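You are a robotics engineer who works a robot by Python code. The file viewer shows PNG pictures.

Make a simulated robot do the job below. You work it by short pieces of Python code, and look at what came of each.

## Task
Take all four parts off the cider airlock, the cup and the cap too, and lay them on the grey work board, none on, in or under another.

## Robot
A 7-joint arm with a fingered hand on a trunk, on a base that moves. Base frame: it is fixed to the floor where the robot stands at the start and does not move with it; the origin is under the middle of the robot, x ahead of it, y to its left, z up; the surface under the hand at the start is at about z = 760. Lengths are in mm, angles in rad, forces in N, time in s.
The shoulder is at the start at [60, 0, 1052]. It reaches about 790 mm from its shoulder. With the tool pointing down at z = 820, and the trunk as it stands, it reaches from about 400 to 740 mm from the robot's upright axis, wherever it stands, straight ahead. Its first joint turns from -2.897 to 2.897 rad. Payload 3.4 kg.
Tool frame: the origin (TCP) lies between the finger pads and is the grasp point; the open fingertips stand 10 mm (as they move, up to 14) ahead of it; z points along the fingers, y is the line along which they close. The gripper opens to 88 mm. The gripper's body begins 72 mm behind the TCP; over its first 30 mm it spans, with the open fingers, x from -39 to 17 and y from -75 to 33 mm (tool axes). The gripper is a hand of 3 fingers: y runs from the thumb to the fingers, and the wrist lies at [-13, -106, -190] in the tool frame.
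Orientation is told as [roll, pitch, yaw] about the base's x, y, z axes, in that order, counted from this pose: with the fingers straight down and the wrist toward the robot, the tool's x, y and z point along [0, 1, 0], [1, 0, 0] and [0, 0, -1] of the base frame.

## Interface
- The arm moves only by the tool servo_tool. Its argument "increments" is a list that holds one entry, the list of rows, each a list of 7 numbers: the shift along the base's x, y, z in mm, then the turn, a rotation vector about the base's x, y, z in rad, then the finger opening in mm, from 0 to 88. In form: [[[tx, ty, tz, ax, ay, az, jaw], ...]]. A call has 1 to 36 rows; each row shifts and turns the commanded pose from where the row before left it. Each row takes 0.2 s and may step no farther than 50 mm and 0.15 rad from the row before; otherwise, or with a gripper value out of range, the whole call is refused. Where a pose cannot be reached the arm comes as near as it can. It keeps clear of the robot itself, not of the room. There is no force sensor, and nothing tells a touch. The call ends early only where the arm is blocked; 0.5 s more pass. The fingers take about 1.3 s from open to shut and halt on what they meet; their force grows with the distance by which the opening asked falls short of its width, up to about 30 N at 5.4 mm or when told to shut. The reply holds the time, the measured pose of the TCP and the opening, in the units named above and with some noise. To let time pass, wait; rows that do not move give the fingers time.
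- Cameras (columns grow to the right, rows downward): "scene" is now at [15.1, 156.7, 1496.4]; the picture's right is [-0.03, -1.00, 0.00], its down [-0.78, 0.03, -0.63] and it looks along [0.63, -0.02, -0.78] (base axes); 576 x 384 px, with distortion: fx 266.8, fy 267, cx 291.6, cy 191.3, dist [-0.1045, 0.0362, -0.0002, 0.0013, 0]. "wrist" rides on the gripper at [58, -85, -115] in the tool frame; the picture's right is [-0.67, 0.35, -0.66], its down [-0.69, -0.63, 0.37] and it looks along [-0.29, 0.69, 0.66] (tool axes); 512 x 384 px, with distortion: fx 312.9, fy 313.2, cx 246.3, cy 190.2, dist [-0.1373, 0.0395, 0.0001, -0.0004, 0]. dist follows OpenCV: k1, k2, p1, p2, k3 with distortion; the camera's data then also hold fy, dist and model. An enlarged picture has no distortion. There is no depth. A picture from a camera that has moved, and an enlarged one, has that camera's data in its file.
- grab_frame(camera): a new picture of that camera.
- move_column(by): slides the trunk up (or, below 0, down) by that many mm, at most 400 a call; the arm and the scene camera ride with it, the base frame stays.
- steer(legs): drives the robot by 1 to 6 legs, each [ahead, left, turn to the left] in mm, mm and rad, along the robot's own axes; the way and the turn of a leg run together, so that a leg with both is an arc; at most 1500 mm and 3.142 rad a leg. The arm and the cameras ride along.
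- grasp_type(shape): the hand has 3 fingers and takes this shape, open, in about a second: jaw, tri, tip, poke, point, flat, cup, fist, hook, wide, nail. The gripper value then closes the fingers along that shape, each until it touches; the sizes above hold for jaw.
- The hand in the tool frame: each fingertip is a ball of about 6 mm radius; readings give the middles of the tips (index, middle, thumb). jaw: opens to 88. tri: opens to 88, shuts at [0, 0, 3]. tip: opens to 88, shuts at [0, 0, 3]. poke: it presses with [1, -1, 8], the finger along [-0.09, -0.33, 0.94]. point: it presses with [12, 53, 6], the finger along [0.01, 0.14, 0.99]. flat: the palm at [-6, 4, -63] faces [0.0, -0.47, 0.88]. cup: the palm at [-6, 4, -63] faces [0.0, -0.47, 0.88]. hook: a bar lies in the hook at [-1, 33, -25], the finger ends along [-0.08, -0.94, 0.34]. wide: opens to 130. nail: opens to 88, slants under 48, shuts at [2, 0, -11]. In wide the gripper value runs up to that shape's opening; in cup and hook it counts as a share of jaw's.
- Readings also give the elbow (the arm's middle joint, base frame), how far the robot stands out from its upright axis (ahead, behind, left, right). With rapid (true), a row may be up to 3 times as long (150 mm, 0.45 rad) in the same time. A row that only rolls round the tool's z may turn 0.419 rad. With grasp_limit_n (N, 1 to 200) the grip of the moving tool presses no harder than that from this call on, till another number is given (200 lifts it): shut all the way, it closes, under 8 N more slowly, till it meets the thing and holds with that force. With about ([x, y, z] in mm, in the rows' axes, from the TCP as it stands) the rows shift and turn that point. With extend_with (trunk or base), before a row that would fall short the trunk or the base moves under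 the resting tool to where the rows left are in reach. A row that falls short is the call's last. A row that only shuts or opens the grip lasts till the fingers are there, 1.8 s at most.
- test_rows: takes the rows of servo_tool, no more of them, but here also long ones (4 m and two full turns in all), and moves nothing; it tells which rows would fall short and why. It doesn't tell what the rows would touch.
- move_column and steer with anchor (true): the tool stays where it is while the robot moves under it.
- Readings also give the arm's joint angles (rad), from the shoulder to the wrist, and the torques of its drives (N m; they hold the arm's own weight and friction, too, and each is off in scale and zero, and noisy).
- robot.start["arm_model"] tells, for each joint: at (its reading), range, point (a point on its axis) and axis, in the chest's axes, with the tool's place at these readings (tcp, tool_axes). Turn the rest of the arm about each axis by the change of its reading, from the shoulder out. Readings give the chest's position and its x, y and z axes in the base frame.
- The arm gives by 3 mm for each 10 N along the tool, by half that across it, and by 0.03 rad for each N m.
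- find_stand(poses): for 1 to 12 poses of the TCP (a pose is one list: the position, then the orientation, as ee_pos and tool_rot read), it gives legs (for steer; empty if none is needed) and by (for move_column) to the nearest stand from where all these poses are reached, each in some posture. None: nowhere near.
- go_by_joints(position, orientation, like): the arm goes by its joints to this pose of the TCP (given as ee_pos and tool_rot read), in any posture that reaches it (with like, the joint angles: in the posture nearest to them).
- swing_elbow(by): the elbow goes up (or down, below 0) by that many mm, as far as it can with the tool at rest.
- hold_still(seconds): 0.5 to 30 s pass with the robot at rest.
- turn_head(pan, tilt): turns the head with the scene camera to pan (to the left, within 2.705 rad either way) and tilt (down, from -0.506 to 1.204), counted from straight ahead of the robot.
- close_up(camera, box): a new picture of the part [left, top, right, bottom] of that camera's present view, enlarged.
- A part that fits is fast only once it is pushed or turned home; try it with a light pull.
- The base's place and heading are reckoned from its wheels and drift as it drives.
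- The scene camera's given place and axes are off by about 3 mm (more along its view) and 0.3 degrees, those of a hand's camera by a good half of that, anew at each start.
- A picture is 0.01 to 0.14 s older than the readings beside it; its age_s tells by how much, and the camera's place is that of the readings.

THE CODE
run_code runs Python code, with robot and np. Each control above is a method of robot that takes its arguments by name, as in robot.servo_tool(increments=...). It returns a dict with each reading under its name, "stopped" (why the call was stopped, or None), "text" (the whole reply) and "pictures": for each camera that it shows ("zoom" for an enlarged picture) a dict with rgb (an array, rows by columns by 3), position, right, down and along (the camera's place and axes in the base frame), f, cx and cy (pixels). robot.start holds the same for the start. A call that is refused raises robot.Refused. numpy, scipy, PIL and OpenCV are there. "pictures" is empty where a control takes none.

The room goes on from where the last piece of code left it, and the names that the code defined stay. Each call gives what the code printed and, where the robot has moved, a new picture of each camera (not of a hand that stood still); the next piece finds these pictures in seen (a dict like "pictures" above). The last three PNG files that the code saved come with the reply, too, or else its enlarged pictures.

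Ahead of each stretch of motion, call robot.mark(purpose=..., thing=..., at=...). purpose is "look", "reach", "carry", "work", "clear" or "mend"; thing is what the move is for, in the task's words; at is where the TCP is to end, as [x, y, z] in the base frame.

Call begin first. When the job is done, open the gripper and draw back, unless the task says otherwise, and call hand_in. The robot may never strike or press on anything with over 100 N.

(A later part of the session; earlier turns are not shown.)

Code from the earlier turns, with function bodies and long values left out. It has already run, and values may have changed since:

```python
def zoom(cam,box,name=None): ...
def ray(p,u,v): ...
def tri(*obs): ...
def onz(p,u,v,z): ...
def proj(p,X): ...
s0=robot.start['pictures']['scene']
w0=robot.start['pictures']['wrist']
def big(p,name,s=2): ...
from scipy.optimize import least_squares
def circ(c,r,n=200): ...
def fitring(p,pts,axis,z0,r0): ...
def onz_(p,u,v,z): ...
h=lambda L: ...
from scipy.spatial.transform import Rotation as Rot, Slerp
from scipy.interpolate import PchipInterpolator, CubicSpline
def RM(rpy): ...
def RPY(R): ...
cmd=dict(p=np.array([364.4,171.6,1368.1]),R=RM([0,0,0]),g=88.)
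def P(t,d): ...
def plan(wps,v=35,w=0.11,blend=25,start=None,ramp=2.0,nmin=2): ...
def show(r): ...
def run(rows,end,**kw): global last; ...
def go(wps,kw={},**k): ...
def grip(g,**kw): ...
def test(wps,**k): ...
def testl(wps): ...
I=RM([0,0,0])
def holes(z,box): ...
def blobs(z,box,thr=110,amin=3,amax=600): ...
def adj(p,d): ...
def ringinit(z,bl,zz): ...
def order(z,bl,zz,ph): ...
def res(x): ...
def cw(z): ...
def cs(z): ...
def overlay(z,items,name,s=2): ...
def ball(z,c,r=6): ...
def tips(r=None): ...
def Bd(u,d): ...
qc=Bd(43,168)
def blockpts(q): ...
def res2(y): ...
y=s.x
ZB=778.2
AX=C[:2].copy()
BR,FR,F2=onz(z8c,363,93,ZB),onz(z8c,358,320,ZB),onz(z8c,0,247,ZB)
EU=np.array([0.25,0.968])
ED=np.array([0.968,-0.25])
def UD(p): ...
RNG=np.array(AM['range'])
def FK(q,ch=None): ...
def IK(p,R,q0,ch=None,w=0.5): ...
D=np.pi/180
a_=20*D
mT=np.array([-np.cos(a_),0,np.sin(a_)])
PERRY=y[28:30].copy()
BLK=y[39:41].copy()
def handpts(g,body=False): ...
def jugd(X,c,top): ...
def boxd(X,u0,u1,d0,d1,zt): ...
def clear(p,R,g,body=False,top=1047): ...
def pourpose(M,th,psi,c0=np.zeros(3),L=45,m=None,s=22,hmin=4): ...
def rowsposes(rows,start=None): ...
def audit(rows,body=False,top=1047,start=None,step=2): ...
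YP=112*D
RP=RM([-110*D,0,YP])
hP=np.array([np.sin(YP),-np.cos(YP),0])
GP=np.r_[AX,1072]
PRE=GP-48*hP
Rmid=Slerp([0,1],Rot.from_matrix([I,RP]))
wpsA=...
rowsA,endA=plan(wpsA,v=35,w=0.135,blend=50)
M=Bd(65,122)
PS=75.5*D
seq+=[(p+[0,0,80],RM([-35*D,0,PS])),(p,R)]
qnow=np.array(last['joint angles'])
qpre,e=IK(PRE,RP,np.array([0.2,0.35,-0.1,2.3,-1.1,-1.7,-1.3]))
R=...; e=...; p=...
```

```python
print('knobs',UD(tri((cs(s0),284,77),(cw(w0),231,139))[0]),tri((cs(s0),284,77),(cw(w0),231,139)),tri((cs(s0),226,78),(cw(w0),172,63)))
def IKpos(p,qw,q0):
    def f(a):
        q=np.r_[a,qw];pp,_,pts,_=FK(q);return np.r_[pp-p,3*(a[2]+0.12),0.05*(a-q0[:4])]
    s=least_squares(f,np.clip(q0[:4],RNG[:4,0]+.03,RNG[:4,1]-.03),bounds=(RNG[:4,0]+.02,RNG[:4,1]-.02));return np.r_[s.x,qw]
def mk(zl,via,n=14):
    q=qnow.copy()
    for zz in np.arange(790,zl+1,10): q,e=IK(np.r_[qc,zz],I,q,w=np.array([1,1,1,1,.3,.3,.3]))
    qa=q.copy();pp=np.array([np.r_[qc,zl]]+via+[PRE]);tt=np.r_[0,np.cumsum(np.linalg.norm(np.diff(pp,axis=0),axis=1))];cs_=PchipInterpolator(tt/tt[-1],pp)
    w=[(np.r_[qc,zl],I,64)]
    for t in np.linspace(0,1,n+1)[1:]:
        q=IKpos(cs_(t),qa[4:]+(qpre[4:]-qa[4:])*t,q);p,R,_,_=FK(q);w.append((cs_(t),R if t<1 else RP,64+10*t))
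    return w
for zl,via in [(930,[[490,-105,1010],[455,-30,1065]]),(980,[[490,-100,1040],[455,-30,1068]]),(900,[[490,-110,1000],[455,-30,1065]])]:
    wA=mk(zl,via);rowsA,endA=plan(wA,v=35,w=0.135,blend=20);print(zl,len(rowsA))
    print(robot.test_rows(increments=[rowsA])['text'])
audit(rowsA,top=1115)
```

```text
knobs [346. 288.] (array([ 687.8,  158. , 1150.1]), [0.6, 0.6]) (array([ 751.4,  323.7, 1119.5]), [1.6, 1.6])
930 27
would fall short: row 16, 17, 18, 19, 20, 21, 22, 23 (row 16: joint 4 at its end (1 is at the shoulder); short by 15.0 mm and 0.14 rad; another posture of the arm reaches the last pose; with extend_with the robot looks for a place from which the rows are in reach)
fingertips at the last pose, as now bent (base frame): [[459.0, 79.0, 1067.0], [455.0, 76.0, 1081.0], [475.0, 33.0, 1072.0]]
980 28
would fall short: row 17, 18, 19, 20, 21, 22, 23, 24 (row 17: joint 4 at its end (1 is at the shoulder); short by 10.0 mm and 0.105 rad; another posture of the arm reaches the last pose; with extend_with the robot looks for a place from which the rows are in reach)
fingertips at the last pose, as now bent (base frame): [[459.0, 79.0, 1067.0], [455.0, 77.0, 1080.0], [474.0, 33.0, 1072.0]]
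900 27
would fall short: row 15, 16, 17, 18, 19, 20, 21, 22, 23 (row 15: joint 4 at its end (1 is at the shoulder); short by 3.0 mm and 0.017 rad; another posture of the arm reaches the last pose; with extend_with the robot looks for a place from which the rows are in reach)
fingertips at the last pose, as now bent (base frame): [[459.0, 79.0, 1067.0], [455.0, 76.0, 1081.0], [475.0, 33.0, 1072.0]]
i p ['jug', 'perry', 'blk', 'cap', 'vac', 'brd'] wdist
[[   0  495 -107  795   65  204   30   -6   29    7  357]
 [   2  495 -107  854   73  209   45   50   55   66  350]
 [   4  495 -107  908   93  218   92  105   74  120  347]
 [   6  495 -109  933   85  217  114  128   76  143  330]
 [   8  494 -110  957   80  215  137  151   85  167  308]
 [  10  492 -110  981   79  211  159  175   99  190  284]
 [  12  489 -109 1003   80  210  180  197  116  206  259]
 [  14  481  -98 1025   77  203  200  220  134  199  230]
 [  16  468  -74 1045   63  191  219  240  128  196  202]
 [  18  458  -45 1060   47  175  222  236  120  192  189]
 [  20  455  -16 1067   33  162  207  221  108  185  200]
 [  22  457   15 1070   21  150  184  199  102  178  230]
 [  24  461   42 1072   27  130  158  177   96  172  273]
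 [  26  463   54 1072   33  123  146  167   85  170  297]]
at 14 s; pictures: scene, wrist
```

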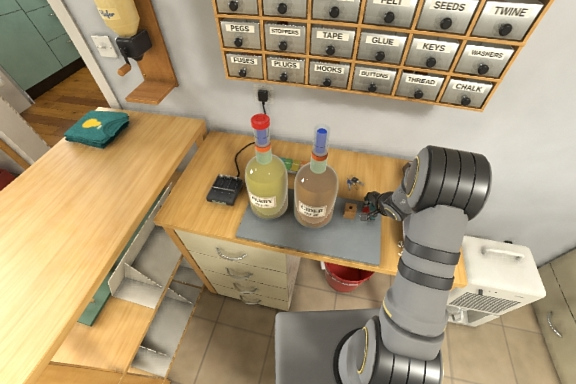

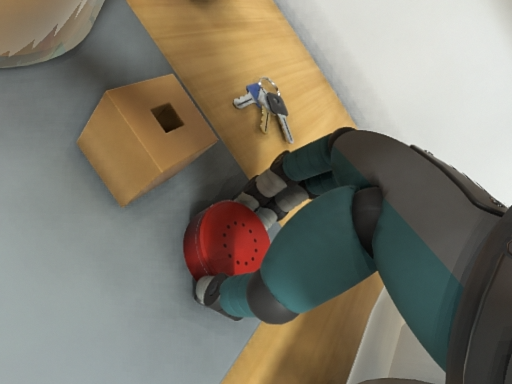

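```python
def mk(zl,via,n=14):
    q=qnow.copy()
    for zz in np.arange(790,zl+1,10): q,e=IK(np.r_[qc,zz],I,q,w=np.array([1,1,1,1,.3,.3,.3]))
    qa=q.copy();pp=np.array([np.r_[qc,zl]]+via);tt=np.linspace(0,1,len(pp));cs_=CubicSpline(tt,pp,bc_type='natural')
    qe,e=IK(pp[-1],RP,qpre);
    w=[(np.r_[qc,zl],I,64)]
    for t in np.linspace(0,1,n+1)[1:]:
        q=IKpos(cs_(t),qa[4:]+(qe[4:]-qa[4:])*t,q);p,R,_,_=FK(q);w.append((cs_(t),R if t<1 else RP,64+10*t))
    return w+[(PRE,RP,74)]
res_={}
for k,(zl,via) in enumerate([(930,[[515,-135,1000],[520,-110,1050],[465,-5,1070]]),(900,[[515,-135,990],[520,-110,1050],[465,-5,1070]]),(980,[[515,-135,1030],[520,-110,1060],[465,-5,1070]])]):
    wA=mk(zl,via);rowsA,endA=plan(wA,v=35,w=0.135,blend=20);print(zl,len(rowsA));res_[k]=(rowsA,endA)
    print(robot.test_rows(increments=[rowsA])['text'])
audit(res_[0][0],top=1115)
```

```text
930 29
every row is in reach
fingertips at the last pose, as now bent (base frame): [[459.0, 79.0, 1067.0], [455.0, 76.0, 1080.0], [475.0, 33.0, 1072.0]]
900 29
every row is in reach
fingertips at the last pose, as now bent (base frame): [[458.0, 79.0, 1068.0], [454.0, 76.0, 1081.0], [474.0, 33.0, 1072.0]]
980 30
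every row is in reach
fingertips at the last pose, as now bent (base frame): [[458.0, 79.0, 1068.0], [454.0, 77.0, 1081.0], [474.0, 33.0, 1072.0]]
i p ['jug', 'perry', 'blk', 'cap', 'vac', 'brd'] wdist
[[   0  495 -107  795   65  204   30   -6   29    7  357]
 [   2  495 -107  855   73  209   45   51   56   67  350]
 [   4  495 -107  922   98  227  105  119   80  134  356]
 [   6  499 -114  945  100  226  129  140   81  155  345]
 [   8  504 -123  962  101  228  148  156   83  171  328]
 [  10  509 -130  980  101  231  167  174   91  189  310]
 [  12  515 -134  999  101  230  185  193  103  207  292]
 [  14  520 -135 1017  102  230  194  209  111  197  278]
 [  16  523 -129 1034  101  228  190  198   91  188  270]
 [  18  521 -113 1048   89  213  189  190   77  182  268]
 [  20  509  -86 1058   66  196  185  183   69  176  273]
 [  22  492  -54 1064   51  183  176  173   65  170  286]
 [  24  475  -23 1068   36  176  163  163   66  166  308]
 [  26  464   20 1071   28  151  150  163   75  169  313]
 [  28  463   54 1072   33  123  146  167   85  170  297]]
at 14 s; pictures: scene, wrist
```

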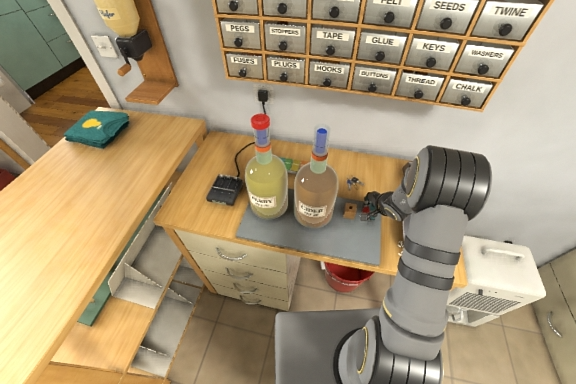

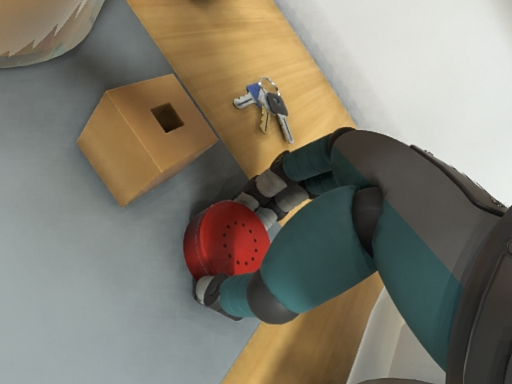

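```python
wA=mk(930,[[515,-135,1000],[520,-110,1050],[465,-5,1070]])
seq=[(p,R) for p,R,g in wA]+[(GP,RP),(GP+[0,0,65],RP),([450,-60,1100],RM([-100*D,0,105*D]))]
p,R=pourpose(M,0,PS);seq+=[([420,-90,970],RM([-60*D,0,90*D])),(p+[10,-10,70],RM([-30*D,0,PS])),(p,R)]
for th,s_ in ((25,22),(50,22),(30,45),(12,70)): seq.append(pourpose(M,th*D,PS,s=s_))
print(len(seq));testl(seq)
for p,R in seq[16:]: print(p.round(),{k:round(v) for k,v in clear(p,R,39,True).items()},round(np.linalg.norm(p+R@[-13,-106,-190]-[60,0,1052])))
```

```text
26
every row is in reach
fingertips at the last pose, as now bent (base frame): [[353.0, -20.0, 811.0], [366.0, -25.0, 813.0], [346.0, -69.0, 813.0]]
[ 508.   72. 1072.] {'jug': -14, 'perry': 96, 'blk': 134, 'cap': 158, 'vac': 94, 'brd': 170} 333
[ 508.   72. 1137.] {'jug': 20, 'perry': 97, 'blk': 198, 'cap': 222, 'vac': 153, 'brd': 235} 333
Traceback (most recent call last):
  File "code28", line 7, in <module>
    for p,R in seq[16:]: print(p.round(),{k:round(v) for k,v in clear(p,R,39,True).items()},round(np.linalg.norm(p+R@[-13,-106,-190]-[60,0,1052])))
                               ^^^^^^^
AttributeError: 'list' object has no attribute 'round'. Did you mean: 'count'?
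at 14 s; pictures: scene, wrist
```

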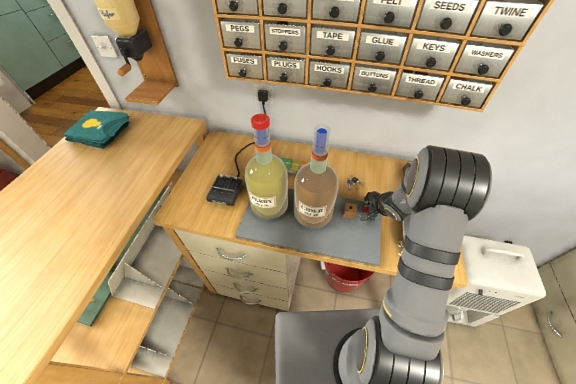

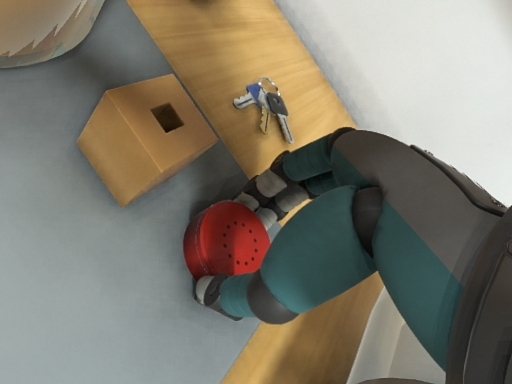

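```python
robot.mark(purpose='clear',thing='cap of the cider airlock',at=[qc[0],qc[1],930])
grip(60)
robot.mark(purpose='reach',thing='body of the cider airlock',at=[float(v) for v in GP])
rowsA,endA=plan(wA,v=35,w=0.135,blend=20)
t=robot.test_rows(increments=[rowsA])['text'];print(t)
if t.startswith('every'): run(rowsA,endA)
```

```text
{'stopped': None, 'time': 15.4, 'ee_pos': [494.2, -107.0, 785.9], 'tool_rot': [-0.002, 0.0, 0.0], 'opening': 59.1, 'joint angles': [0.269, 0.646, -0.084, 2.044, 2.18, 0.295, -2.442], 'joint torques': [0.22, -9.54, -0.49, -2.5, 0.17, 0.37, 0.08], 'elbow': [236.5, -49.9, 1238.3], 'chest position': [-0.6, 1.2, 1052.2], 'fingertips': [[5.1, 36.2, 3.1], [-9.7, 37.8, 2.3], [-0.3, -37.3, 1.7]]}
every row is in reach
fingertips at the last pose, as now bent (base frame): [[455.0, 89.0, 1067.0], [450.0, 89.0, 1080.0], [480.0, 21.0, 1072.0]]
{'stopped': None, 'time': 22.3, 'ee_pos': [463.2, 56.2, 1070.3], 'tool_rot': [-1.922, 0.002, 1.953], 'opening': 71.0, 'joint angles': [0.48, 0.38, 0.099, 2.309, -1.354, -1.733, -1.335], 'joint torques': [0.72, -7.88, 0.3, -2.59, 0.27, -0.56, 0.13], 'elbow': [174.3, -54.5, 1282.3], 'chest position': [-0.8, 1.3, 1052.7], 'fingertips': [[5.2, 43.1, 3.5], [-9.7, 43.0, 2.9], [0.0, -42.5, 1.9]]}
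at 22 s; pictures: scene, wrist
```

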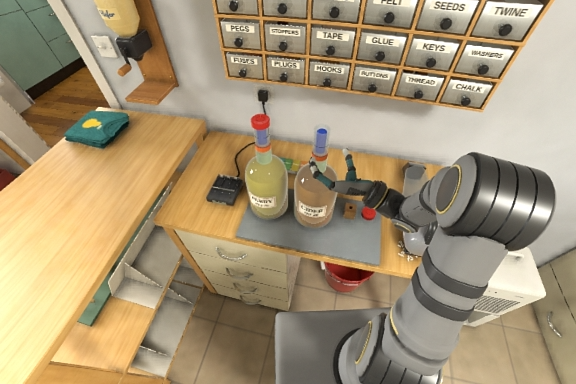

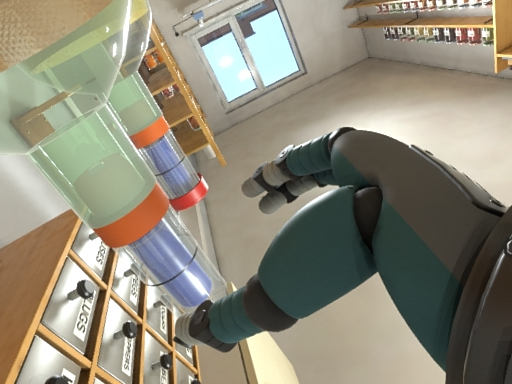

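```python
zs=zoom('scene',[290,115,385,205]);zw=zoom('wrist',[20,110,290,350])
rings=[(1115.5,18.9),(1078,18.9),(1047.5,19.9),(1033,20)]
for z,n in ((cs(zs),'a.png'),(cw(zw),'b.png')):
    overlay(z,[(ball(z,t),(0,255,0)) for t in tips()]+[(circ([*AX,a],b,60),(255,255,0)) for a,b in rings],n)
zE=zs;zF=zw
```

```text
at 22 s; pictures: a.png, b.png
```

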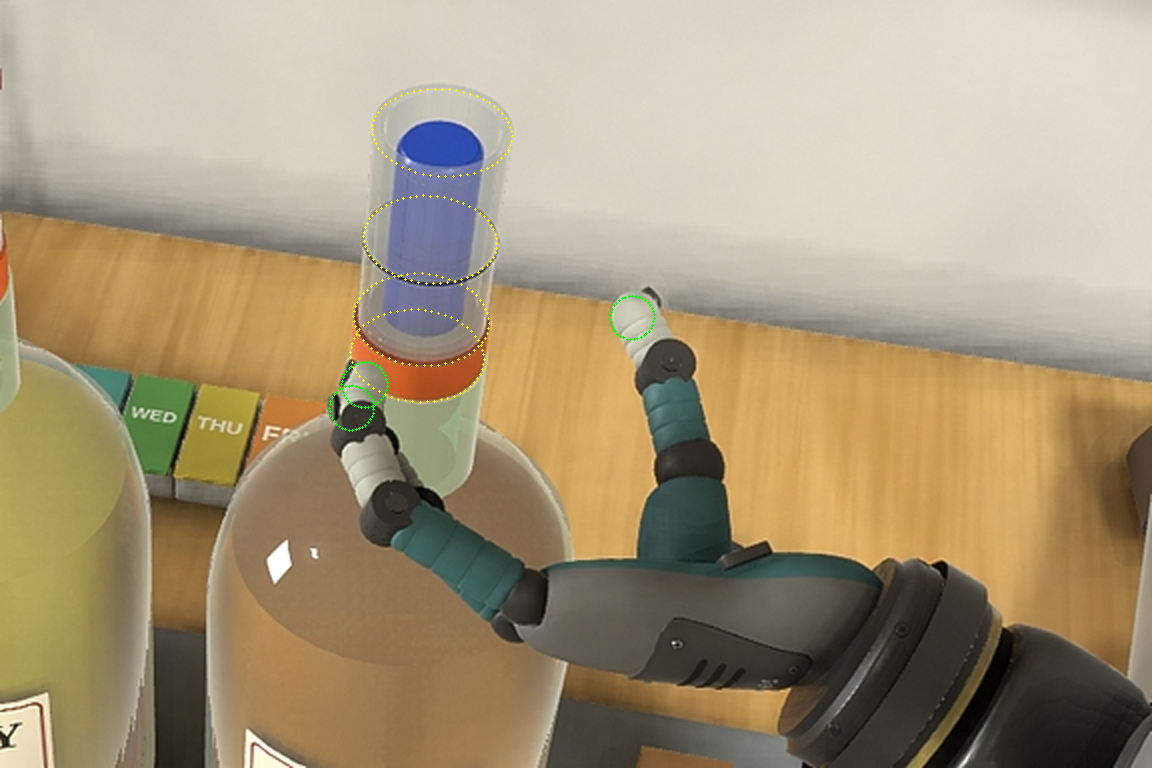

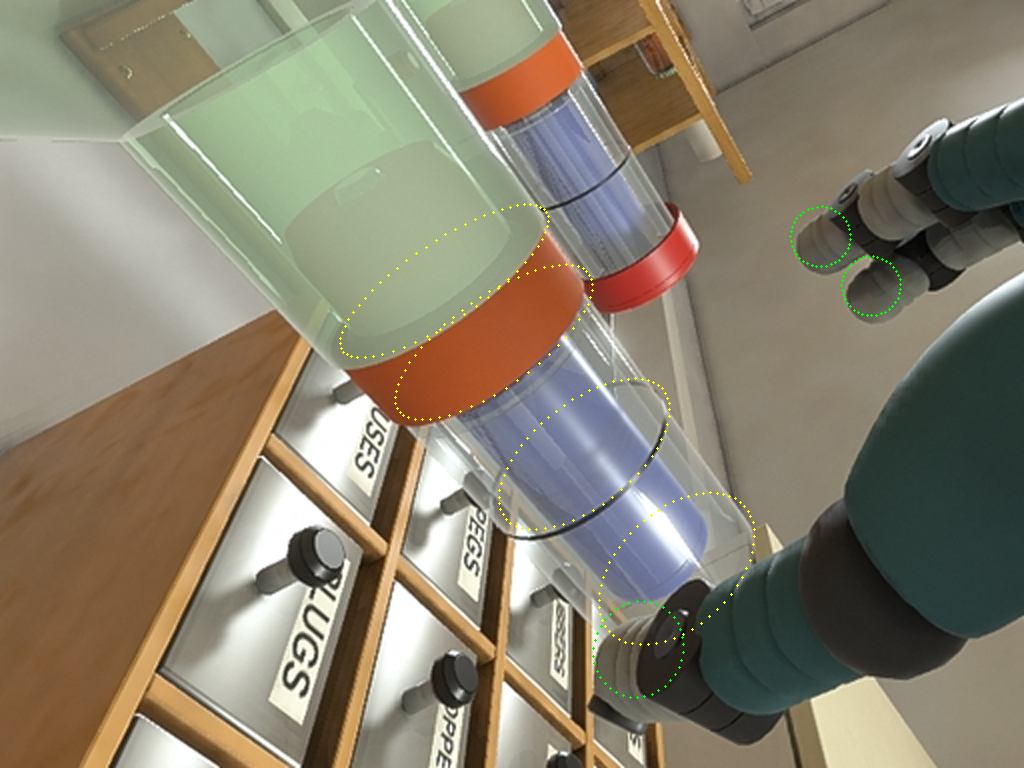

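```python
GPc=GP+[0.3,-1.2,1.0]
go([(GPc,RP,56)],v=16,ramp=1.5)
grip(0,grasp_limit_n=25)
zs=zoom('scene',[290,115,365,190]);zw=zoom('wrist',[100,130,330,350])
for z,n in ((cs(zs),'a.png'),(cw(zw),'b.png')):
    overlay(z,[(ball(z,t),(0,255,0)) for t in tips()]+[(circ([*AX,a],b,60),(255,255,0)) for a,b in rings],n)
```

```text
{'stopped': None, 'time': 23.9, 'ee_pos': [509.1, 71.3, 1069.1], 'tool_rot': [-1.92, 0.002, 1.953], 'opening': 57.3, 'joint angles': [0.424, 0.473, 0.141, 2.149, -1.281, -1.653, -1.286], 'joint torques': [0.41, -8.94, 0.61, -2.51, 0.37, -0.53, 0.08], 'elbow': [198.5, -57.8, 1269.1], 'chest position': [-0.7, 1.3, 1052.7], 'fingertips': [[5.4, 33.1, 3.9], [-8.6, 33.3, 3.3], [0.0, -33.7, 2.8]]}
{'stopped': None, 'time': 25.9, 'ee_pos': [510.2, 71.5, 1070.9], 'tool_rot': [-1.922, 0.004, 1.953], 'opening': 28.3, 'joint angles': [0.422, 0.473, 0.143, 2.147, -1.281, -1.651, -1.288], 'joint torques': [1.15, -8.64, 0.1, -2.22, 0.4, -0.74, 0.09], 'elbow': [198.5, -57.8, 1269.1], 'chest position': [-0.2, 1.3, 1051.5], 'fingertips': [[4.2, 21.4, 2.8], [-8.8, 23.3, 3.0], [-1.0, -21.1, 1.6]]}
at 26 s; pictures: scene, wrist, a.png, b.png
```

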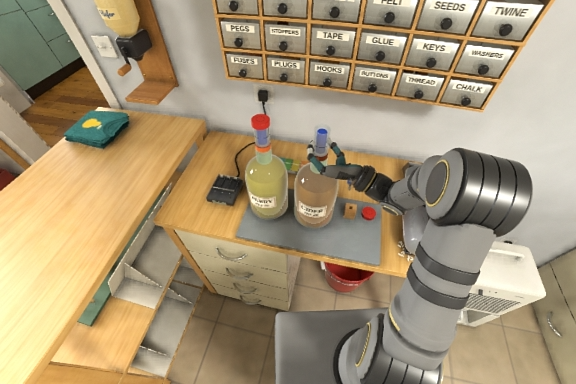

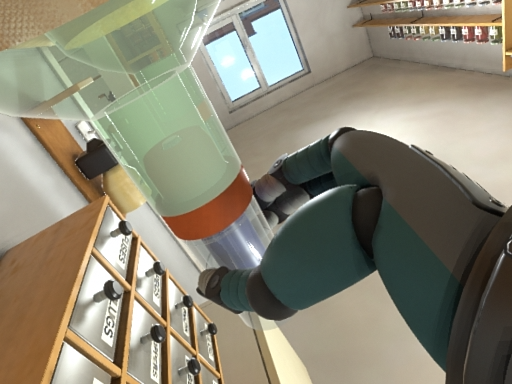

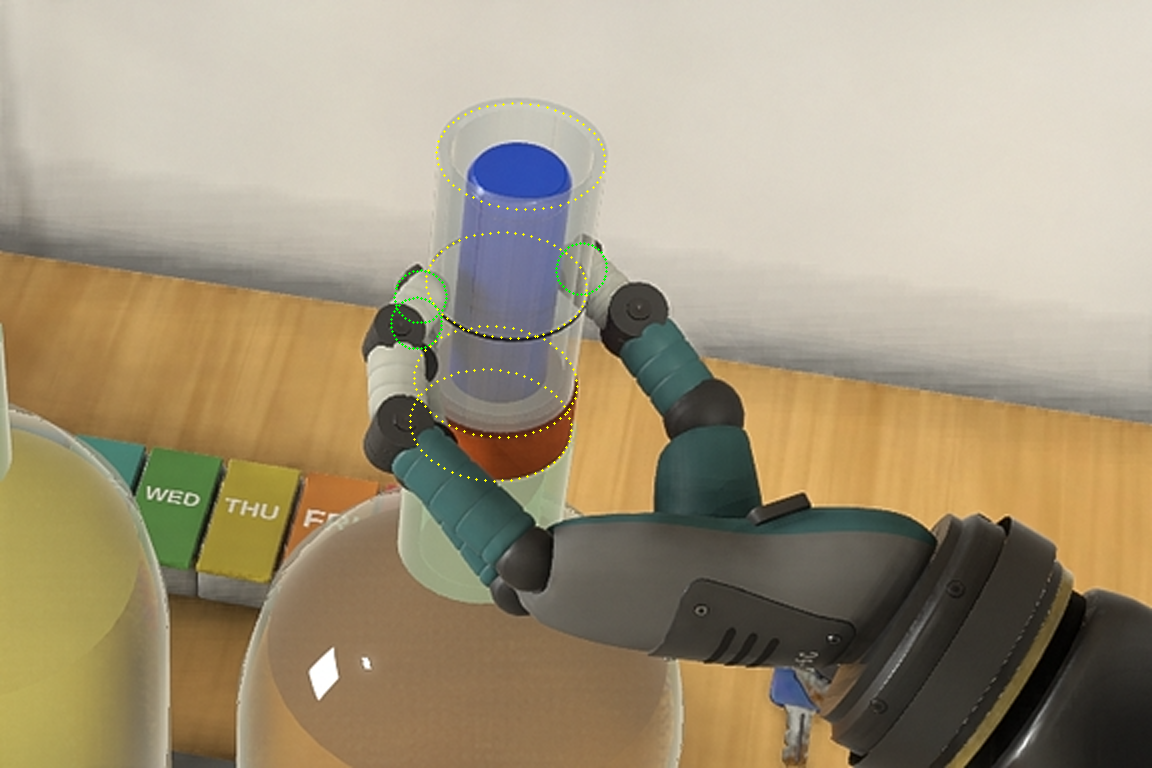

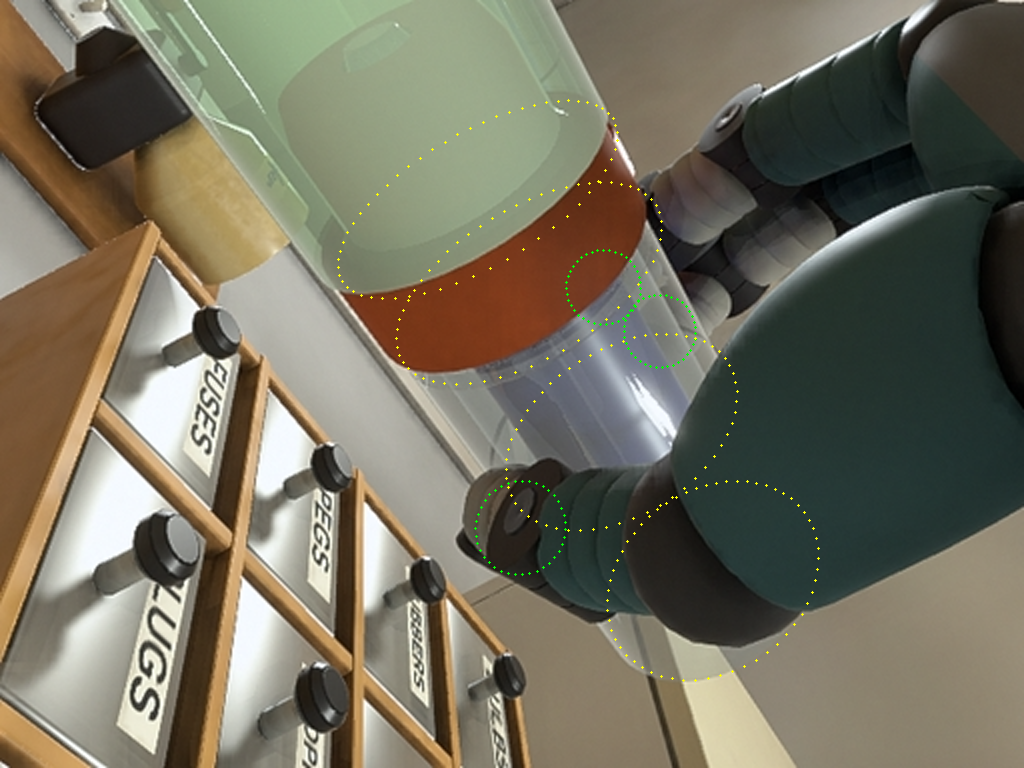

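```python
rg=last;Rg=RM(rg['tool_rot']);pg=np.array(rg['ee_pos'])
rimT=Rg.T@(np.r_[AX,1116]-pg);mG=Rg.T@[0,0,1.];print(rimT,mG)
robot.mark(purpose='work',thing='body of the cider airlock',at=[float(v) for v in GPc+[0,0,55]])
go([(GPc+[0,0,55],RP,0)],v=7,ramp=2)
zs=zoom('scene',[285,95,365,185]);zw=zoom('wrist',[20,60,330,350])
big(zs,'a.png');big(zw,'b.png')
```

```text
[-43.1085   1.3709  13.4545] [-0.939 -0.004  0.344]
{'stopped': None, 'time': 28.5, 'ee_pos': [509.0, 71.2, 1127.2], 'tool_rot': [-1.922, 0.002, 1.953], 'opening': 25.8, 'joint angles': [0.431, 0.3, 0.15, 2.154, -1.251, -1.614, -1.126], 'joint torques': [0.13, -8.46, 0.57, -3.19, 0.58, -0.56, 0.12], 'elbow': [160.0, -43.0, 1292.1], 'chest position': [-0.6, 1.0, 1051.5], 'fingertips': [[6.2, 20.3, 4.3], [-8.9, 22.3, 3.6], [1.4, -20.7, 2.0]]}
at 29 s; pictures: scene, wrist, a.png, b.png
```

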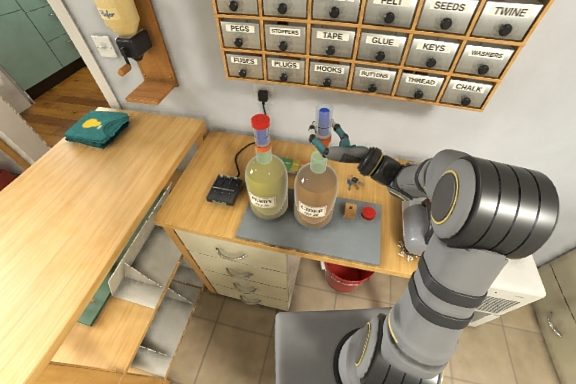

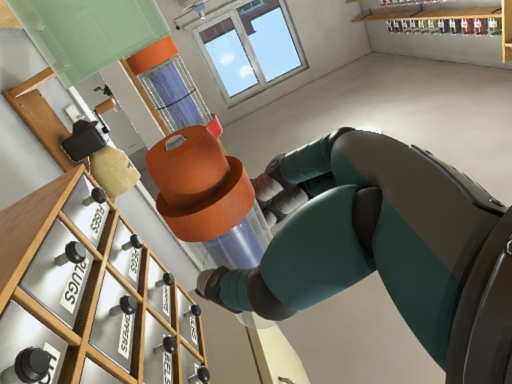

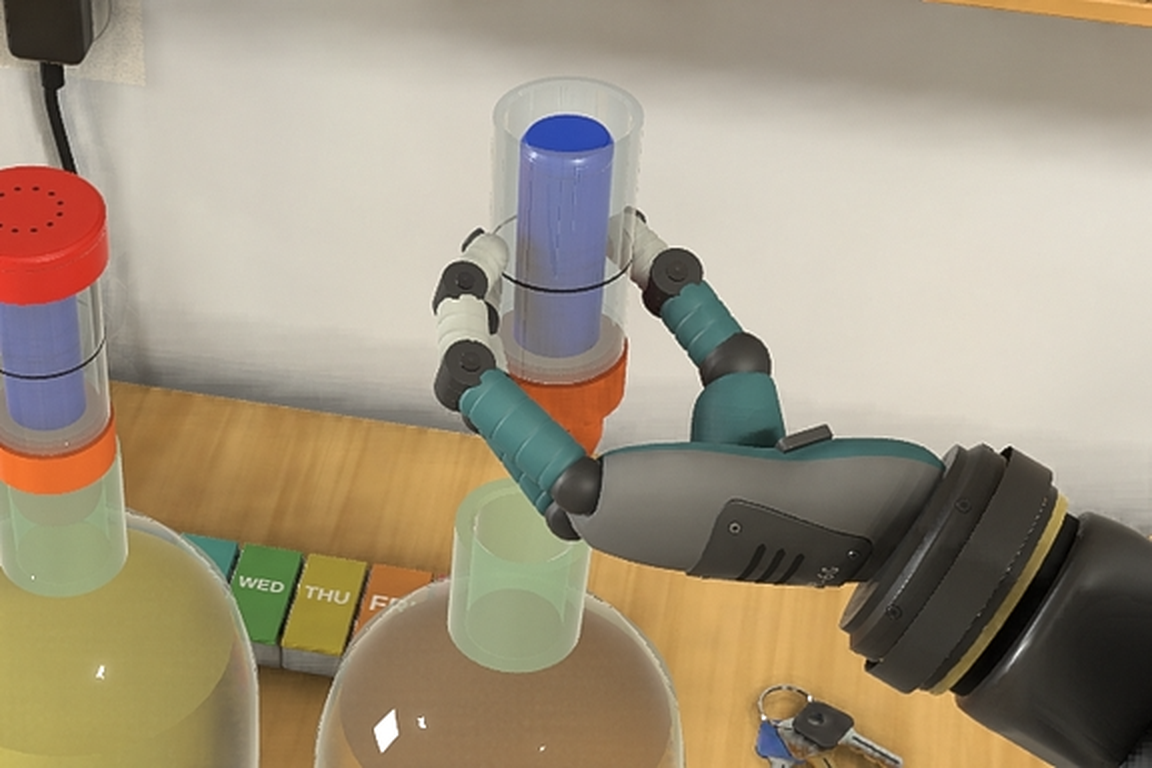

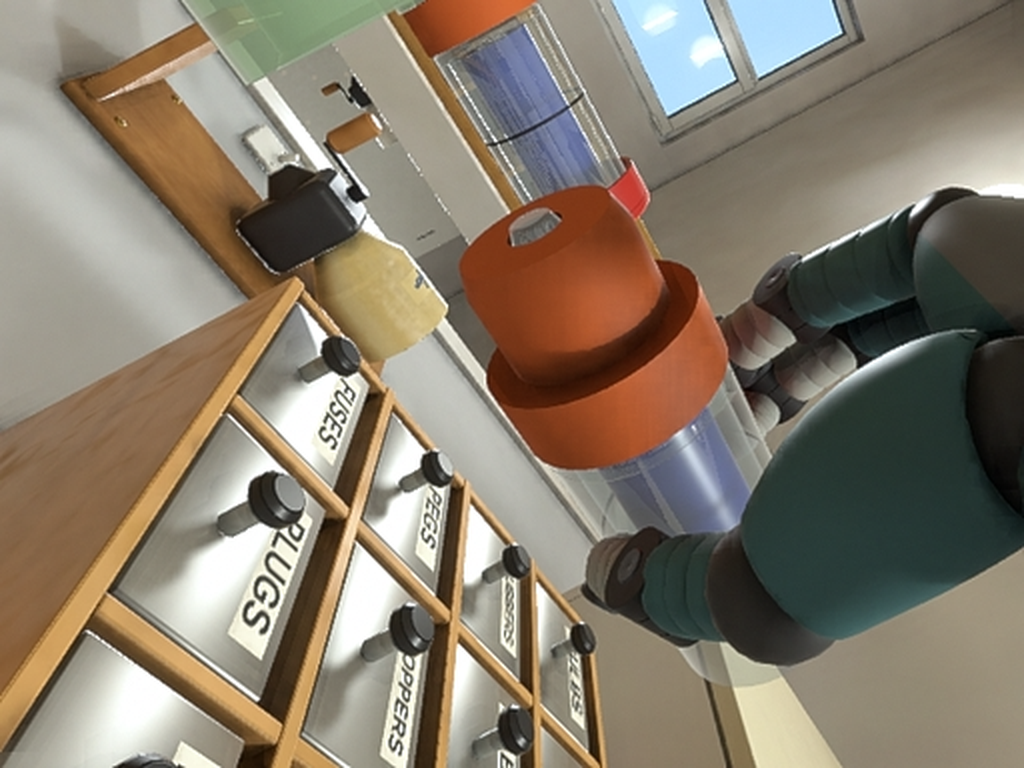

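```python
zw2=zoom('wrist',[100,130,330,350])
z=zoom('wrist',[135,115,275,255]);big(z,'a.png');zG=z
z=zoom('wrist',[150,122,205,165]);big(z,'b.png')
z=zoom('scene',[300,120,345,175]);big(z,'c.png');zH=z
```

```text
at 29 s; pictures: a.png, b.png, c.png
```

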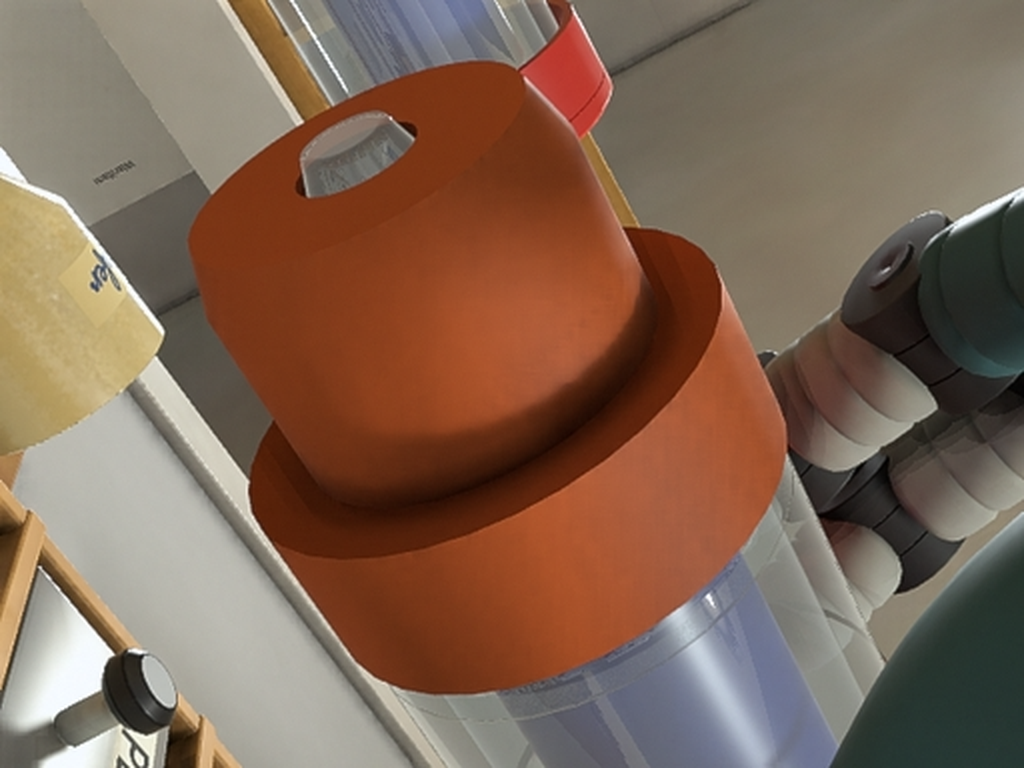

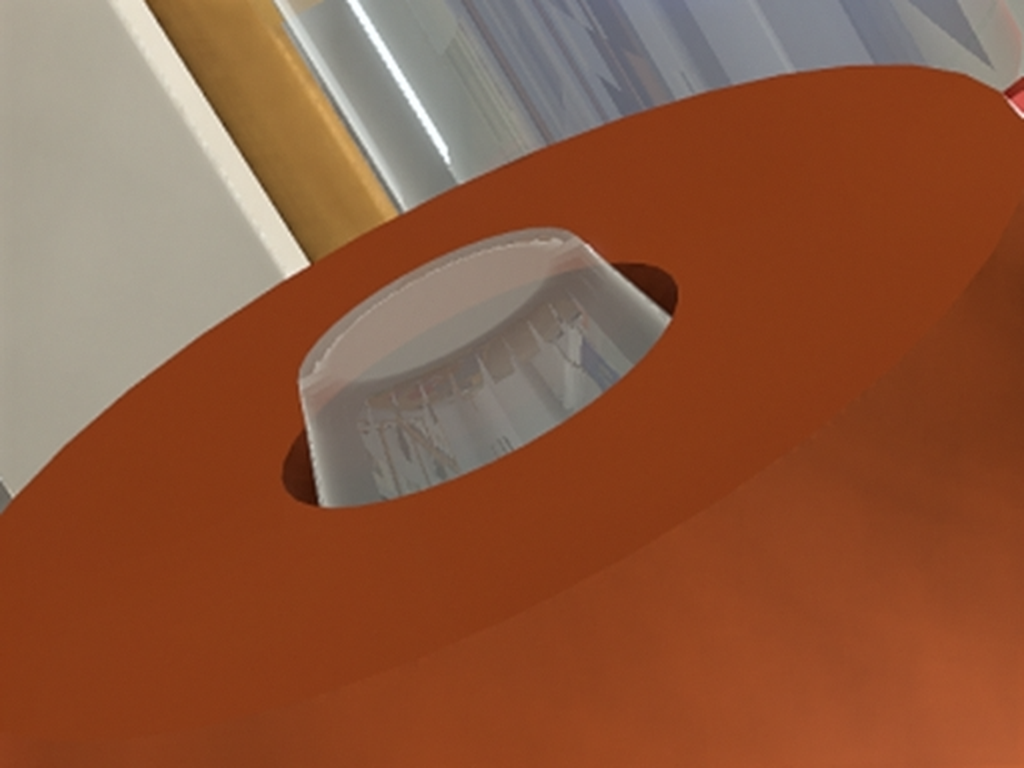

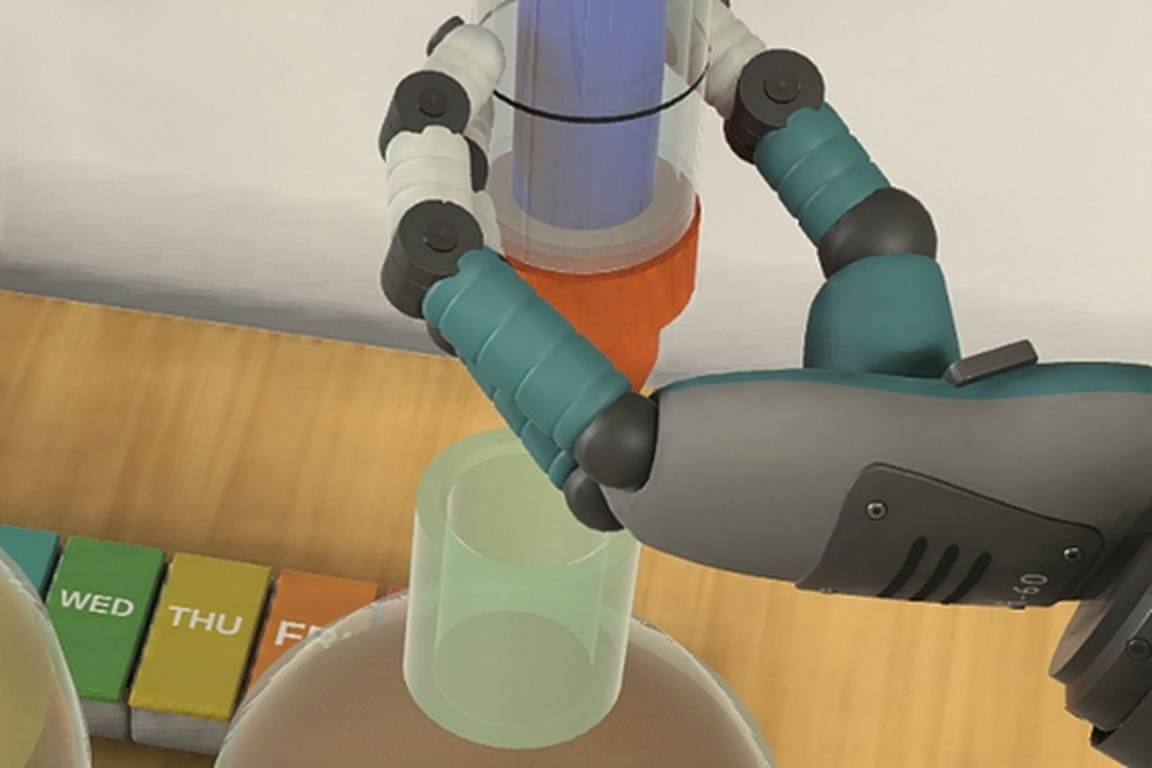

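```python
def ring3(c,ax,r,n=720):
    ax=np.array(ax,float)/np.linalg.norm(ax);a=np.cross(ax,[0.3,1,0.1]);a/=np.linalg.norm(a);b=np.cross(ax,a)
    t=np.linspace(0,2*np.pi,n)[:,None];return np.array(c)+r*(np.cos(t)*a+np.sin(t)*b)
def rdist(z,X,pts):
    uv=proj(z,X);out=[]
    for p in pts:
        p=np.array(p);d=uv-p;i=np.argmin((d**2).sum(1));j=i+1 if i<len(uv)-1 else 1
        t=uv[j]-uv[i];t/=np.linalg.norm(t)+1e-9;out.append(t[0]*d[i][1]-t[1]*d[i][0])
    return out
zI=zoom('scene',[305,98,345,140]);big(zI,'a.png')
zJ=zoom('wrist',[0,0,200,150]);big(zJ,'b.png')
overlay(cs(zH),[(circ([*AX,1033],21,90),(255,255,0)),(circ([*AX,1033],15.5,90),(255,255,0)),(circ([*AX,990.5],21,90),(255,255,0))],'c.png')
```

```text
at 29 s; pictures: a.png, b.png, c.png
```

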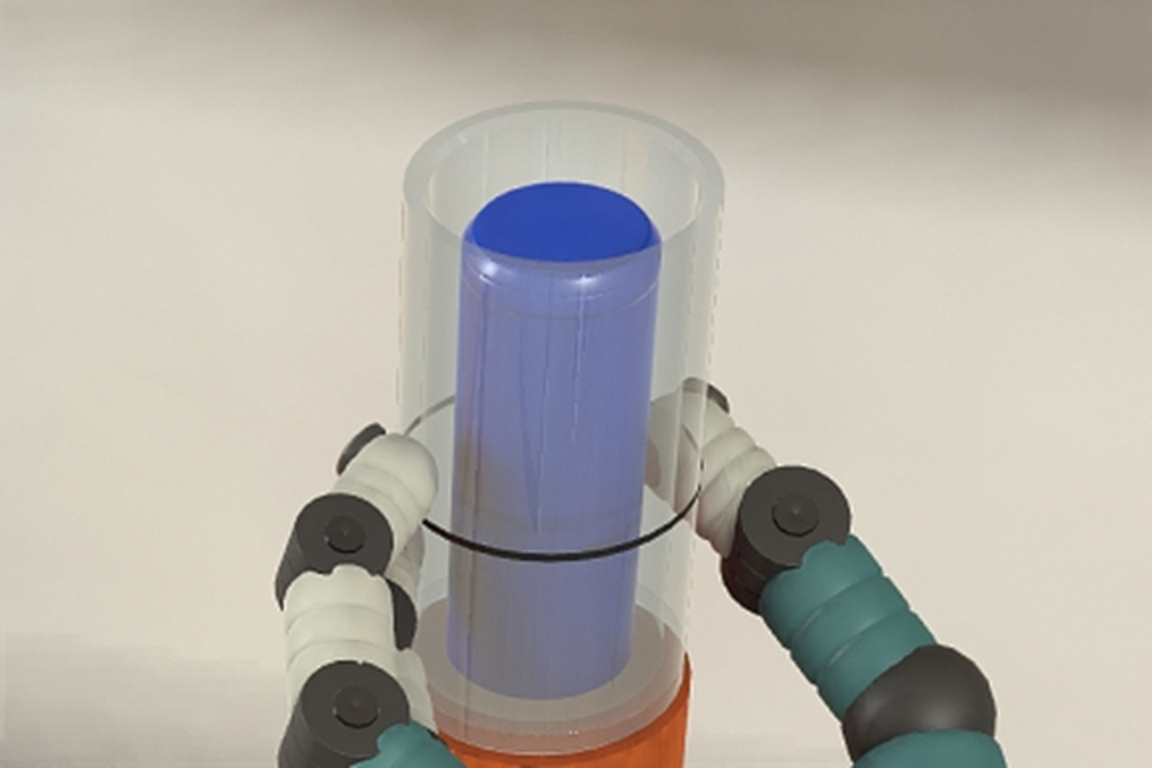

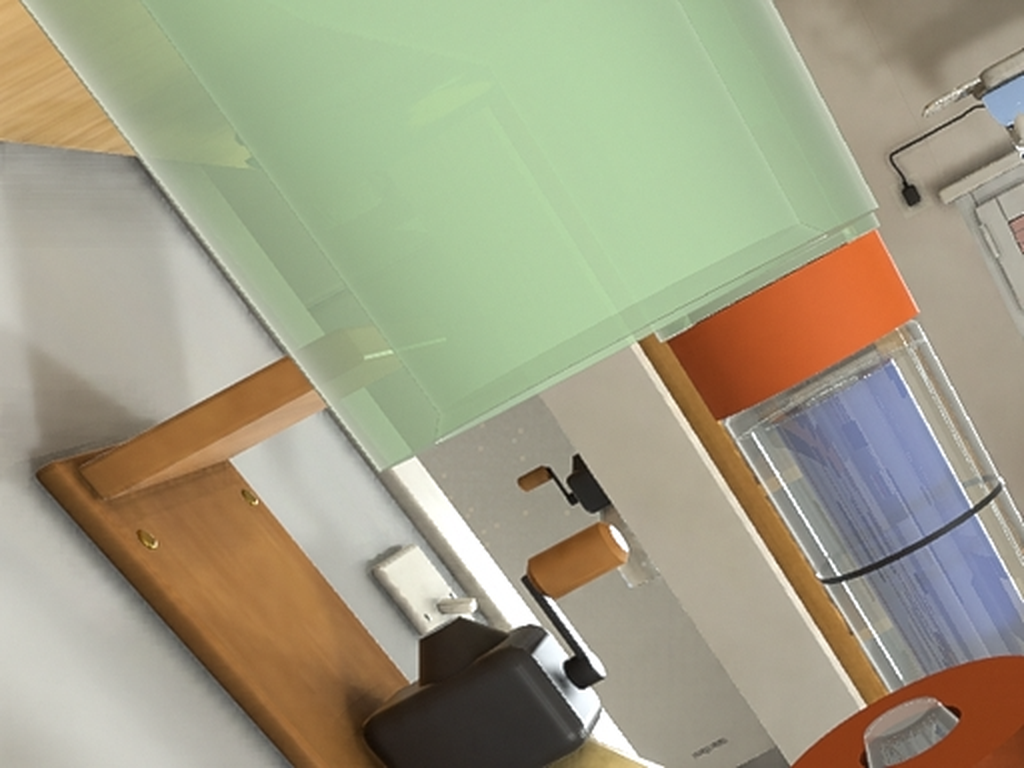

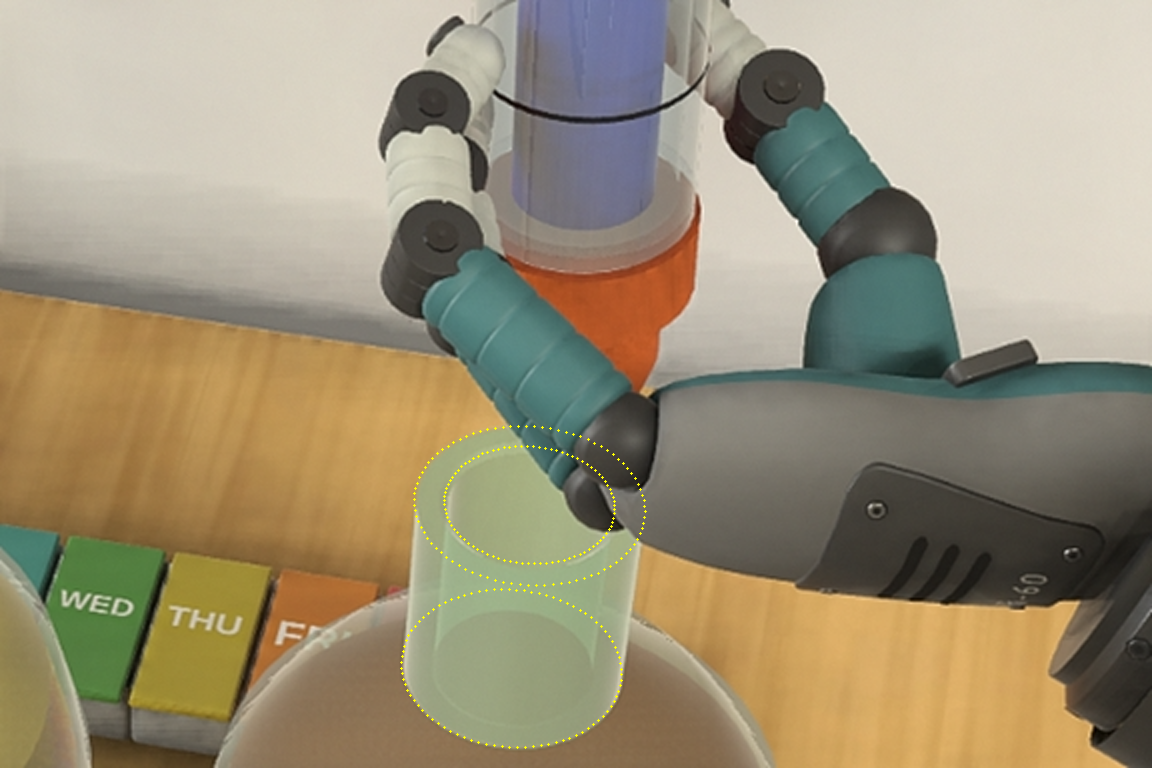

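```python
zGc=cw(zG);zIc=cs(zI);zHc=cs(zH)
obs=[(zGc,'pb',h([(189,245),(215,188),(330,108),(440,67),(500,63),(524,80),(500,130),(400,203),(290,254),(215,265)])),
     (zGc,'fb',h([(275,422),(250,485),(270,540),(340,557),(450,533),(580,465),(680,375),(722,295),(700,245),(650,228)])),
     (zGc,'ft',h([(365,675),(440,694),(550,675),(660,625),(745,545),(785,455)])),
     (zIc,'rim',h([(404,190),(440,133),(560,100),(680,128),(724,185)])),
     (zIc,'line',h([(425,520),(480,549),(550,557),(640,543),(698,497),(440,404)])),
     (zHc,'ft',h([(700,205),(680,247),(640,270),(580,281),(520,269)]))]
def resb(q):
    c=q[:3];ax=np.array([q[3],q[4],1]);ax/=np.linalg.norm(ax)
    geo=dict(pb=(-q[5],q[6]),fb=(-14.4,20),ft=(0,20),rim=(q[7],18.8),line=(q[8],18.9))
    out=[]
    for z,k,pts in obs: out+=rdist(z,ring3(c+ax*geo[k][0],ax,geo[k][1]),pts)
    return np.r_[out,(q[7]-69)/.5,(q[8]-30.3)/.5]
s=least_squares(resb,[*AX,1103,0,0,33,14,69,30.3]);print(s.x,np.abs(s.fun).max(),np.sqrt(np.diag(np.linalg.inv(s.jac.T@s.jac))))
qb=s.x.copy()
# neck in this hand picture: the two top corners of its outline
zJc=cw(zJ)
for u,v in h([(385,471),(878,210),(140,160),(773,0)]):
    o,d=ray(zJc,u,v);n=np.array([-d[1],d[0]]);n/=np.linalg.norm(n);t=((AX-o[:2])@d[:2])/(d[:2]@d[:2]);print(round((AX-o[:2])@n,2),round(o[2]+t*d[2],1))
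for u,v in h([(200,285),(280,430),(575,140),(645,285)]):
    o,d=ray(zGc,u,v);n=np.array([-d[1],d[0]]);n/=np.linalg.norm(n);t=((AX-o[:2])@d[:2])/(d[:2]@d[:2]);print('plug',round((AX-o[:2])@n,2),round(o[2]+t*d[2],1),n)
```

```text
[ 505.7716   69.807  1102.6049    0.0426    0.0293   34.5304   13.1882   69.7759   30.3801] 2.199303334193235 [0.0768 0.1073 0.0998 0.0028 0.0021 0.0829 0.0806 0.1986 0.199 ]
20.66 1032.6
-20.75 1032.5
21.19 1011.0
-20.96 1018.2
plug 12.74 1071.4 [-0.8698  0.4934]
plug 14.07 1084.3 [-0.8644  0.5027]
plug -16.71 1076.2 [-0.9617  0.2742]
plug -16.17 1089.5 [-0.9604  0.2785]
at 29 s; pictures: none, as the robot has not moved
```

```python
def align(a,b):
    a=np.array(a,float)/np.linalg.norm(a);b=np.array(b,float)/np.linalg.norm(b);v=np.cross(a,b);n=np.linalg.norm(v)
    return np.eye(3) if n<1e-9 else Rot.from_rotvec(v/n*np.arctan2(n,a@b)).as_matrix()
axb=np.array([qb[3],qb[4],1]);axb/=np.linalg.norm(axb)
Rc=align(axb,[0,0,1]);pm=np.array(last['ee_pos'])
R1=Rc@cmd['R'];seat=np.r_[AX,1046.9]+Rc@(pm-qb[:3])+(cmd['p']-pm)
print(seat,RPY(R1))
robot.mark(purpose='mend',thing='bung back into the neck of the cider jug',at=[float(v) for v in seat])
go([(seat+[0,0,27],R1,0)],v=10,ramp=1.5)
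zs=zoom('scene',[298,115,348,180]);zw=zoom('wrist',[40,30,280,260])
it=[(circ([*AX,1032.5],20.8,70),(255,255,0)),(circ([*AX,1032.5],15.5,70),(255,255,0)),(circ([*AX,1039.4],13.2,70),(0,255,255)),(circ([*AX,1059.5],20,70),(0,255,255)),(circ([*AX,1073.9],20,70),(0,255,255)),(circ([*AX,1143.6],18.8,70),(0,255,255))]
overlay(cs(zs),it,'a.png');overlay(cw(zw),it,'b.png')
```

```text
[ 508.6426   72.5095 1072.4405] [-1.9703 -0.0112  1.9551]
{'stopped': None, 'time': 29.9, 'ee_pos': [510.1, 72.3, 1098.7], 'tool_rot': [-1.972, -0.012, 1.954], 'opening': 25.8, 'joint angles': [0.422, 0.422, 0.154, 2.145, -1.244, -1.674, -1.257], 'joint torques': [0.26, -8.29, 0.82, -3.29, 0.47, -0.75, 0.03], 'elbow': [189.2, -54.1, 1277.9], 'chest position': [-0.4, 1.0, 1051.5], 'fingertips': [[6.2, 20.3, 4.3], [-8.9, 22.3, 3.6], [2.1, -20.5, 2.3]]}
at 30 s; pictures: scene, wrist, a.png, b.png
```

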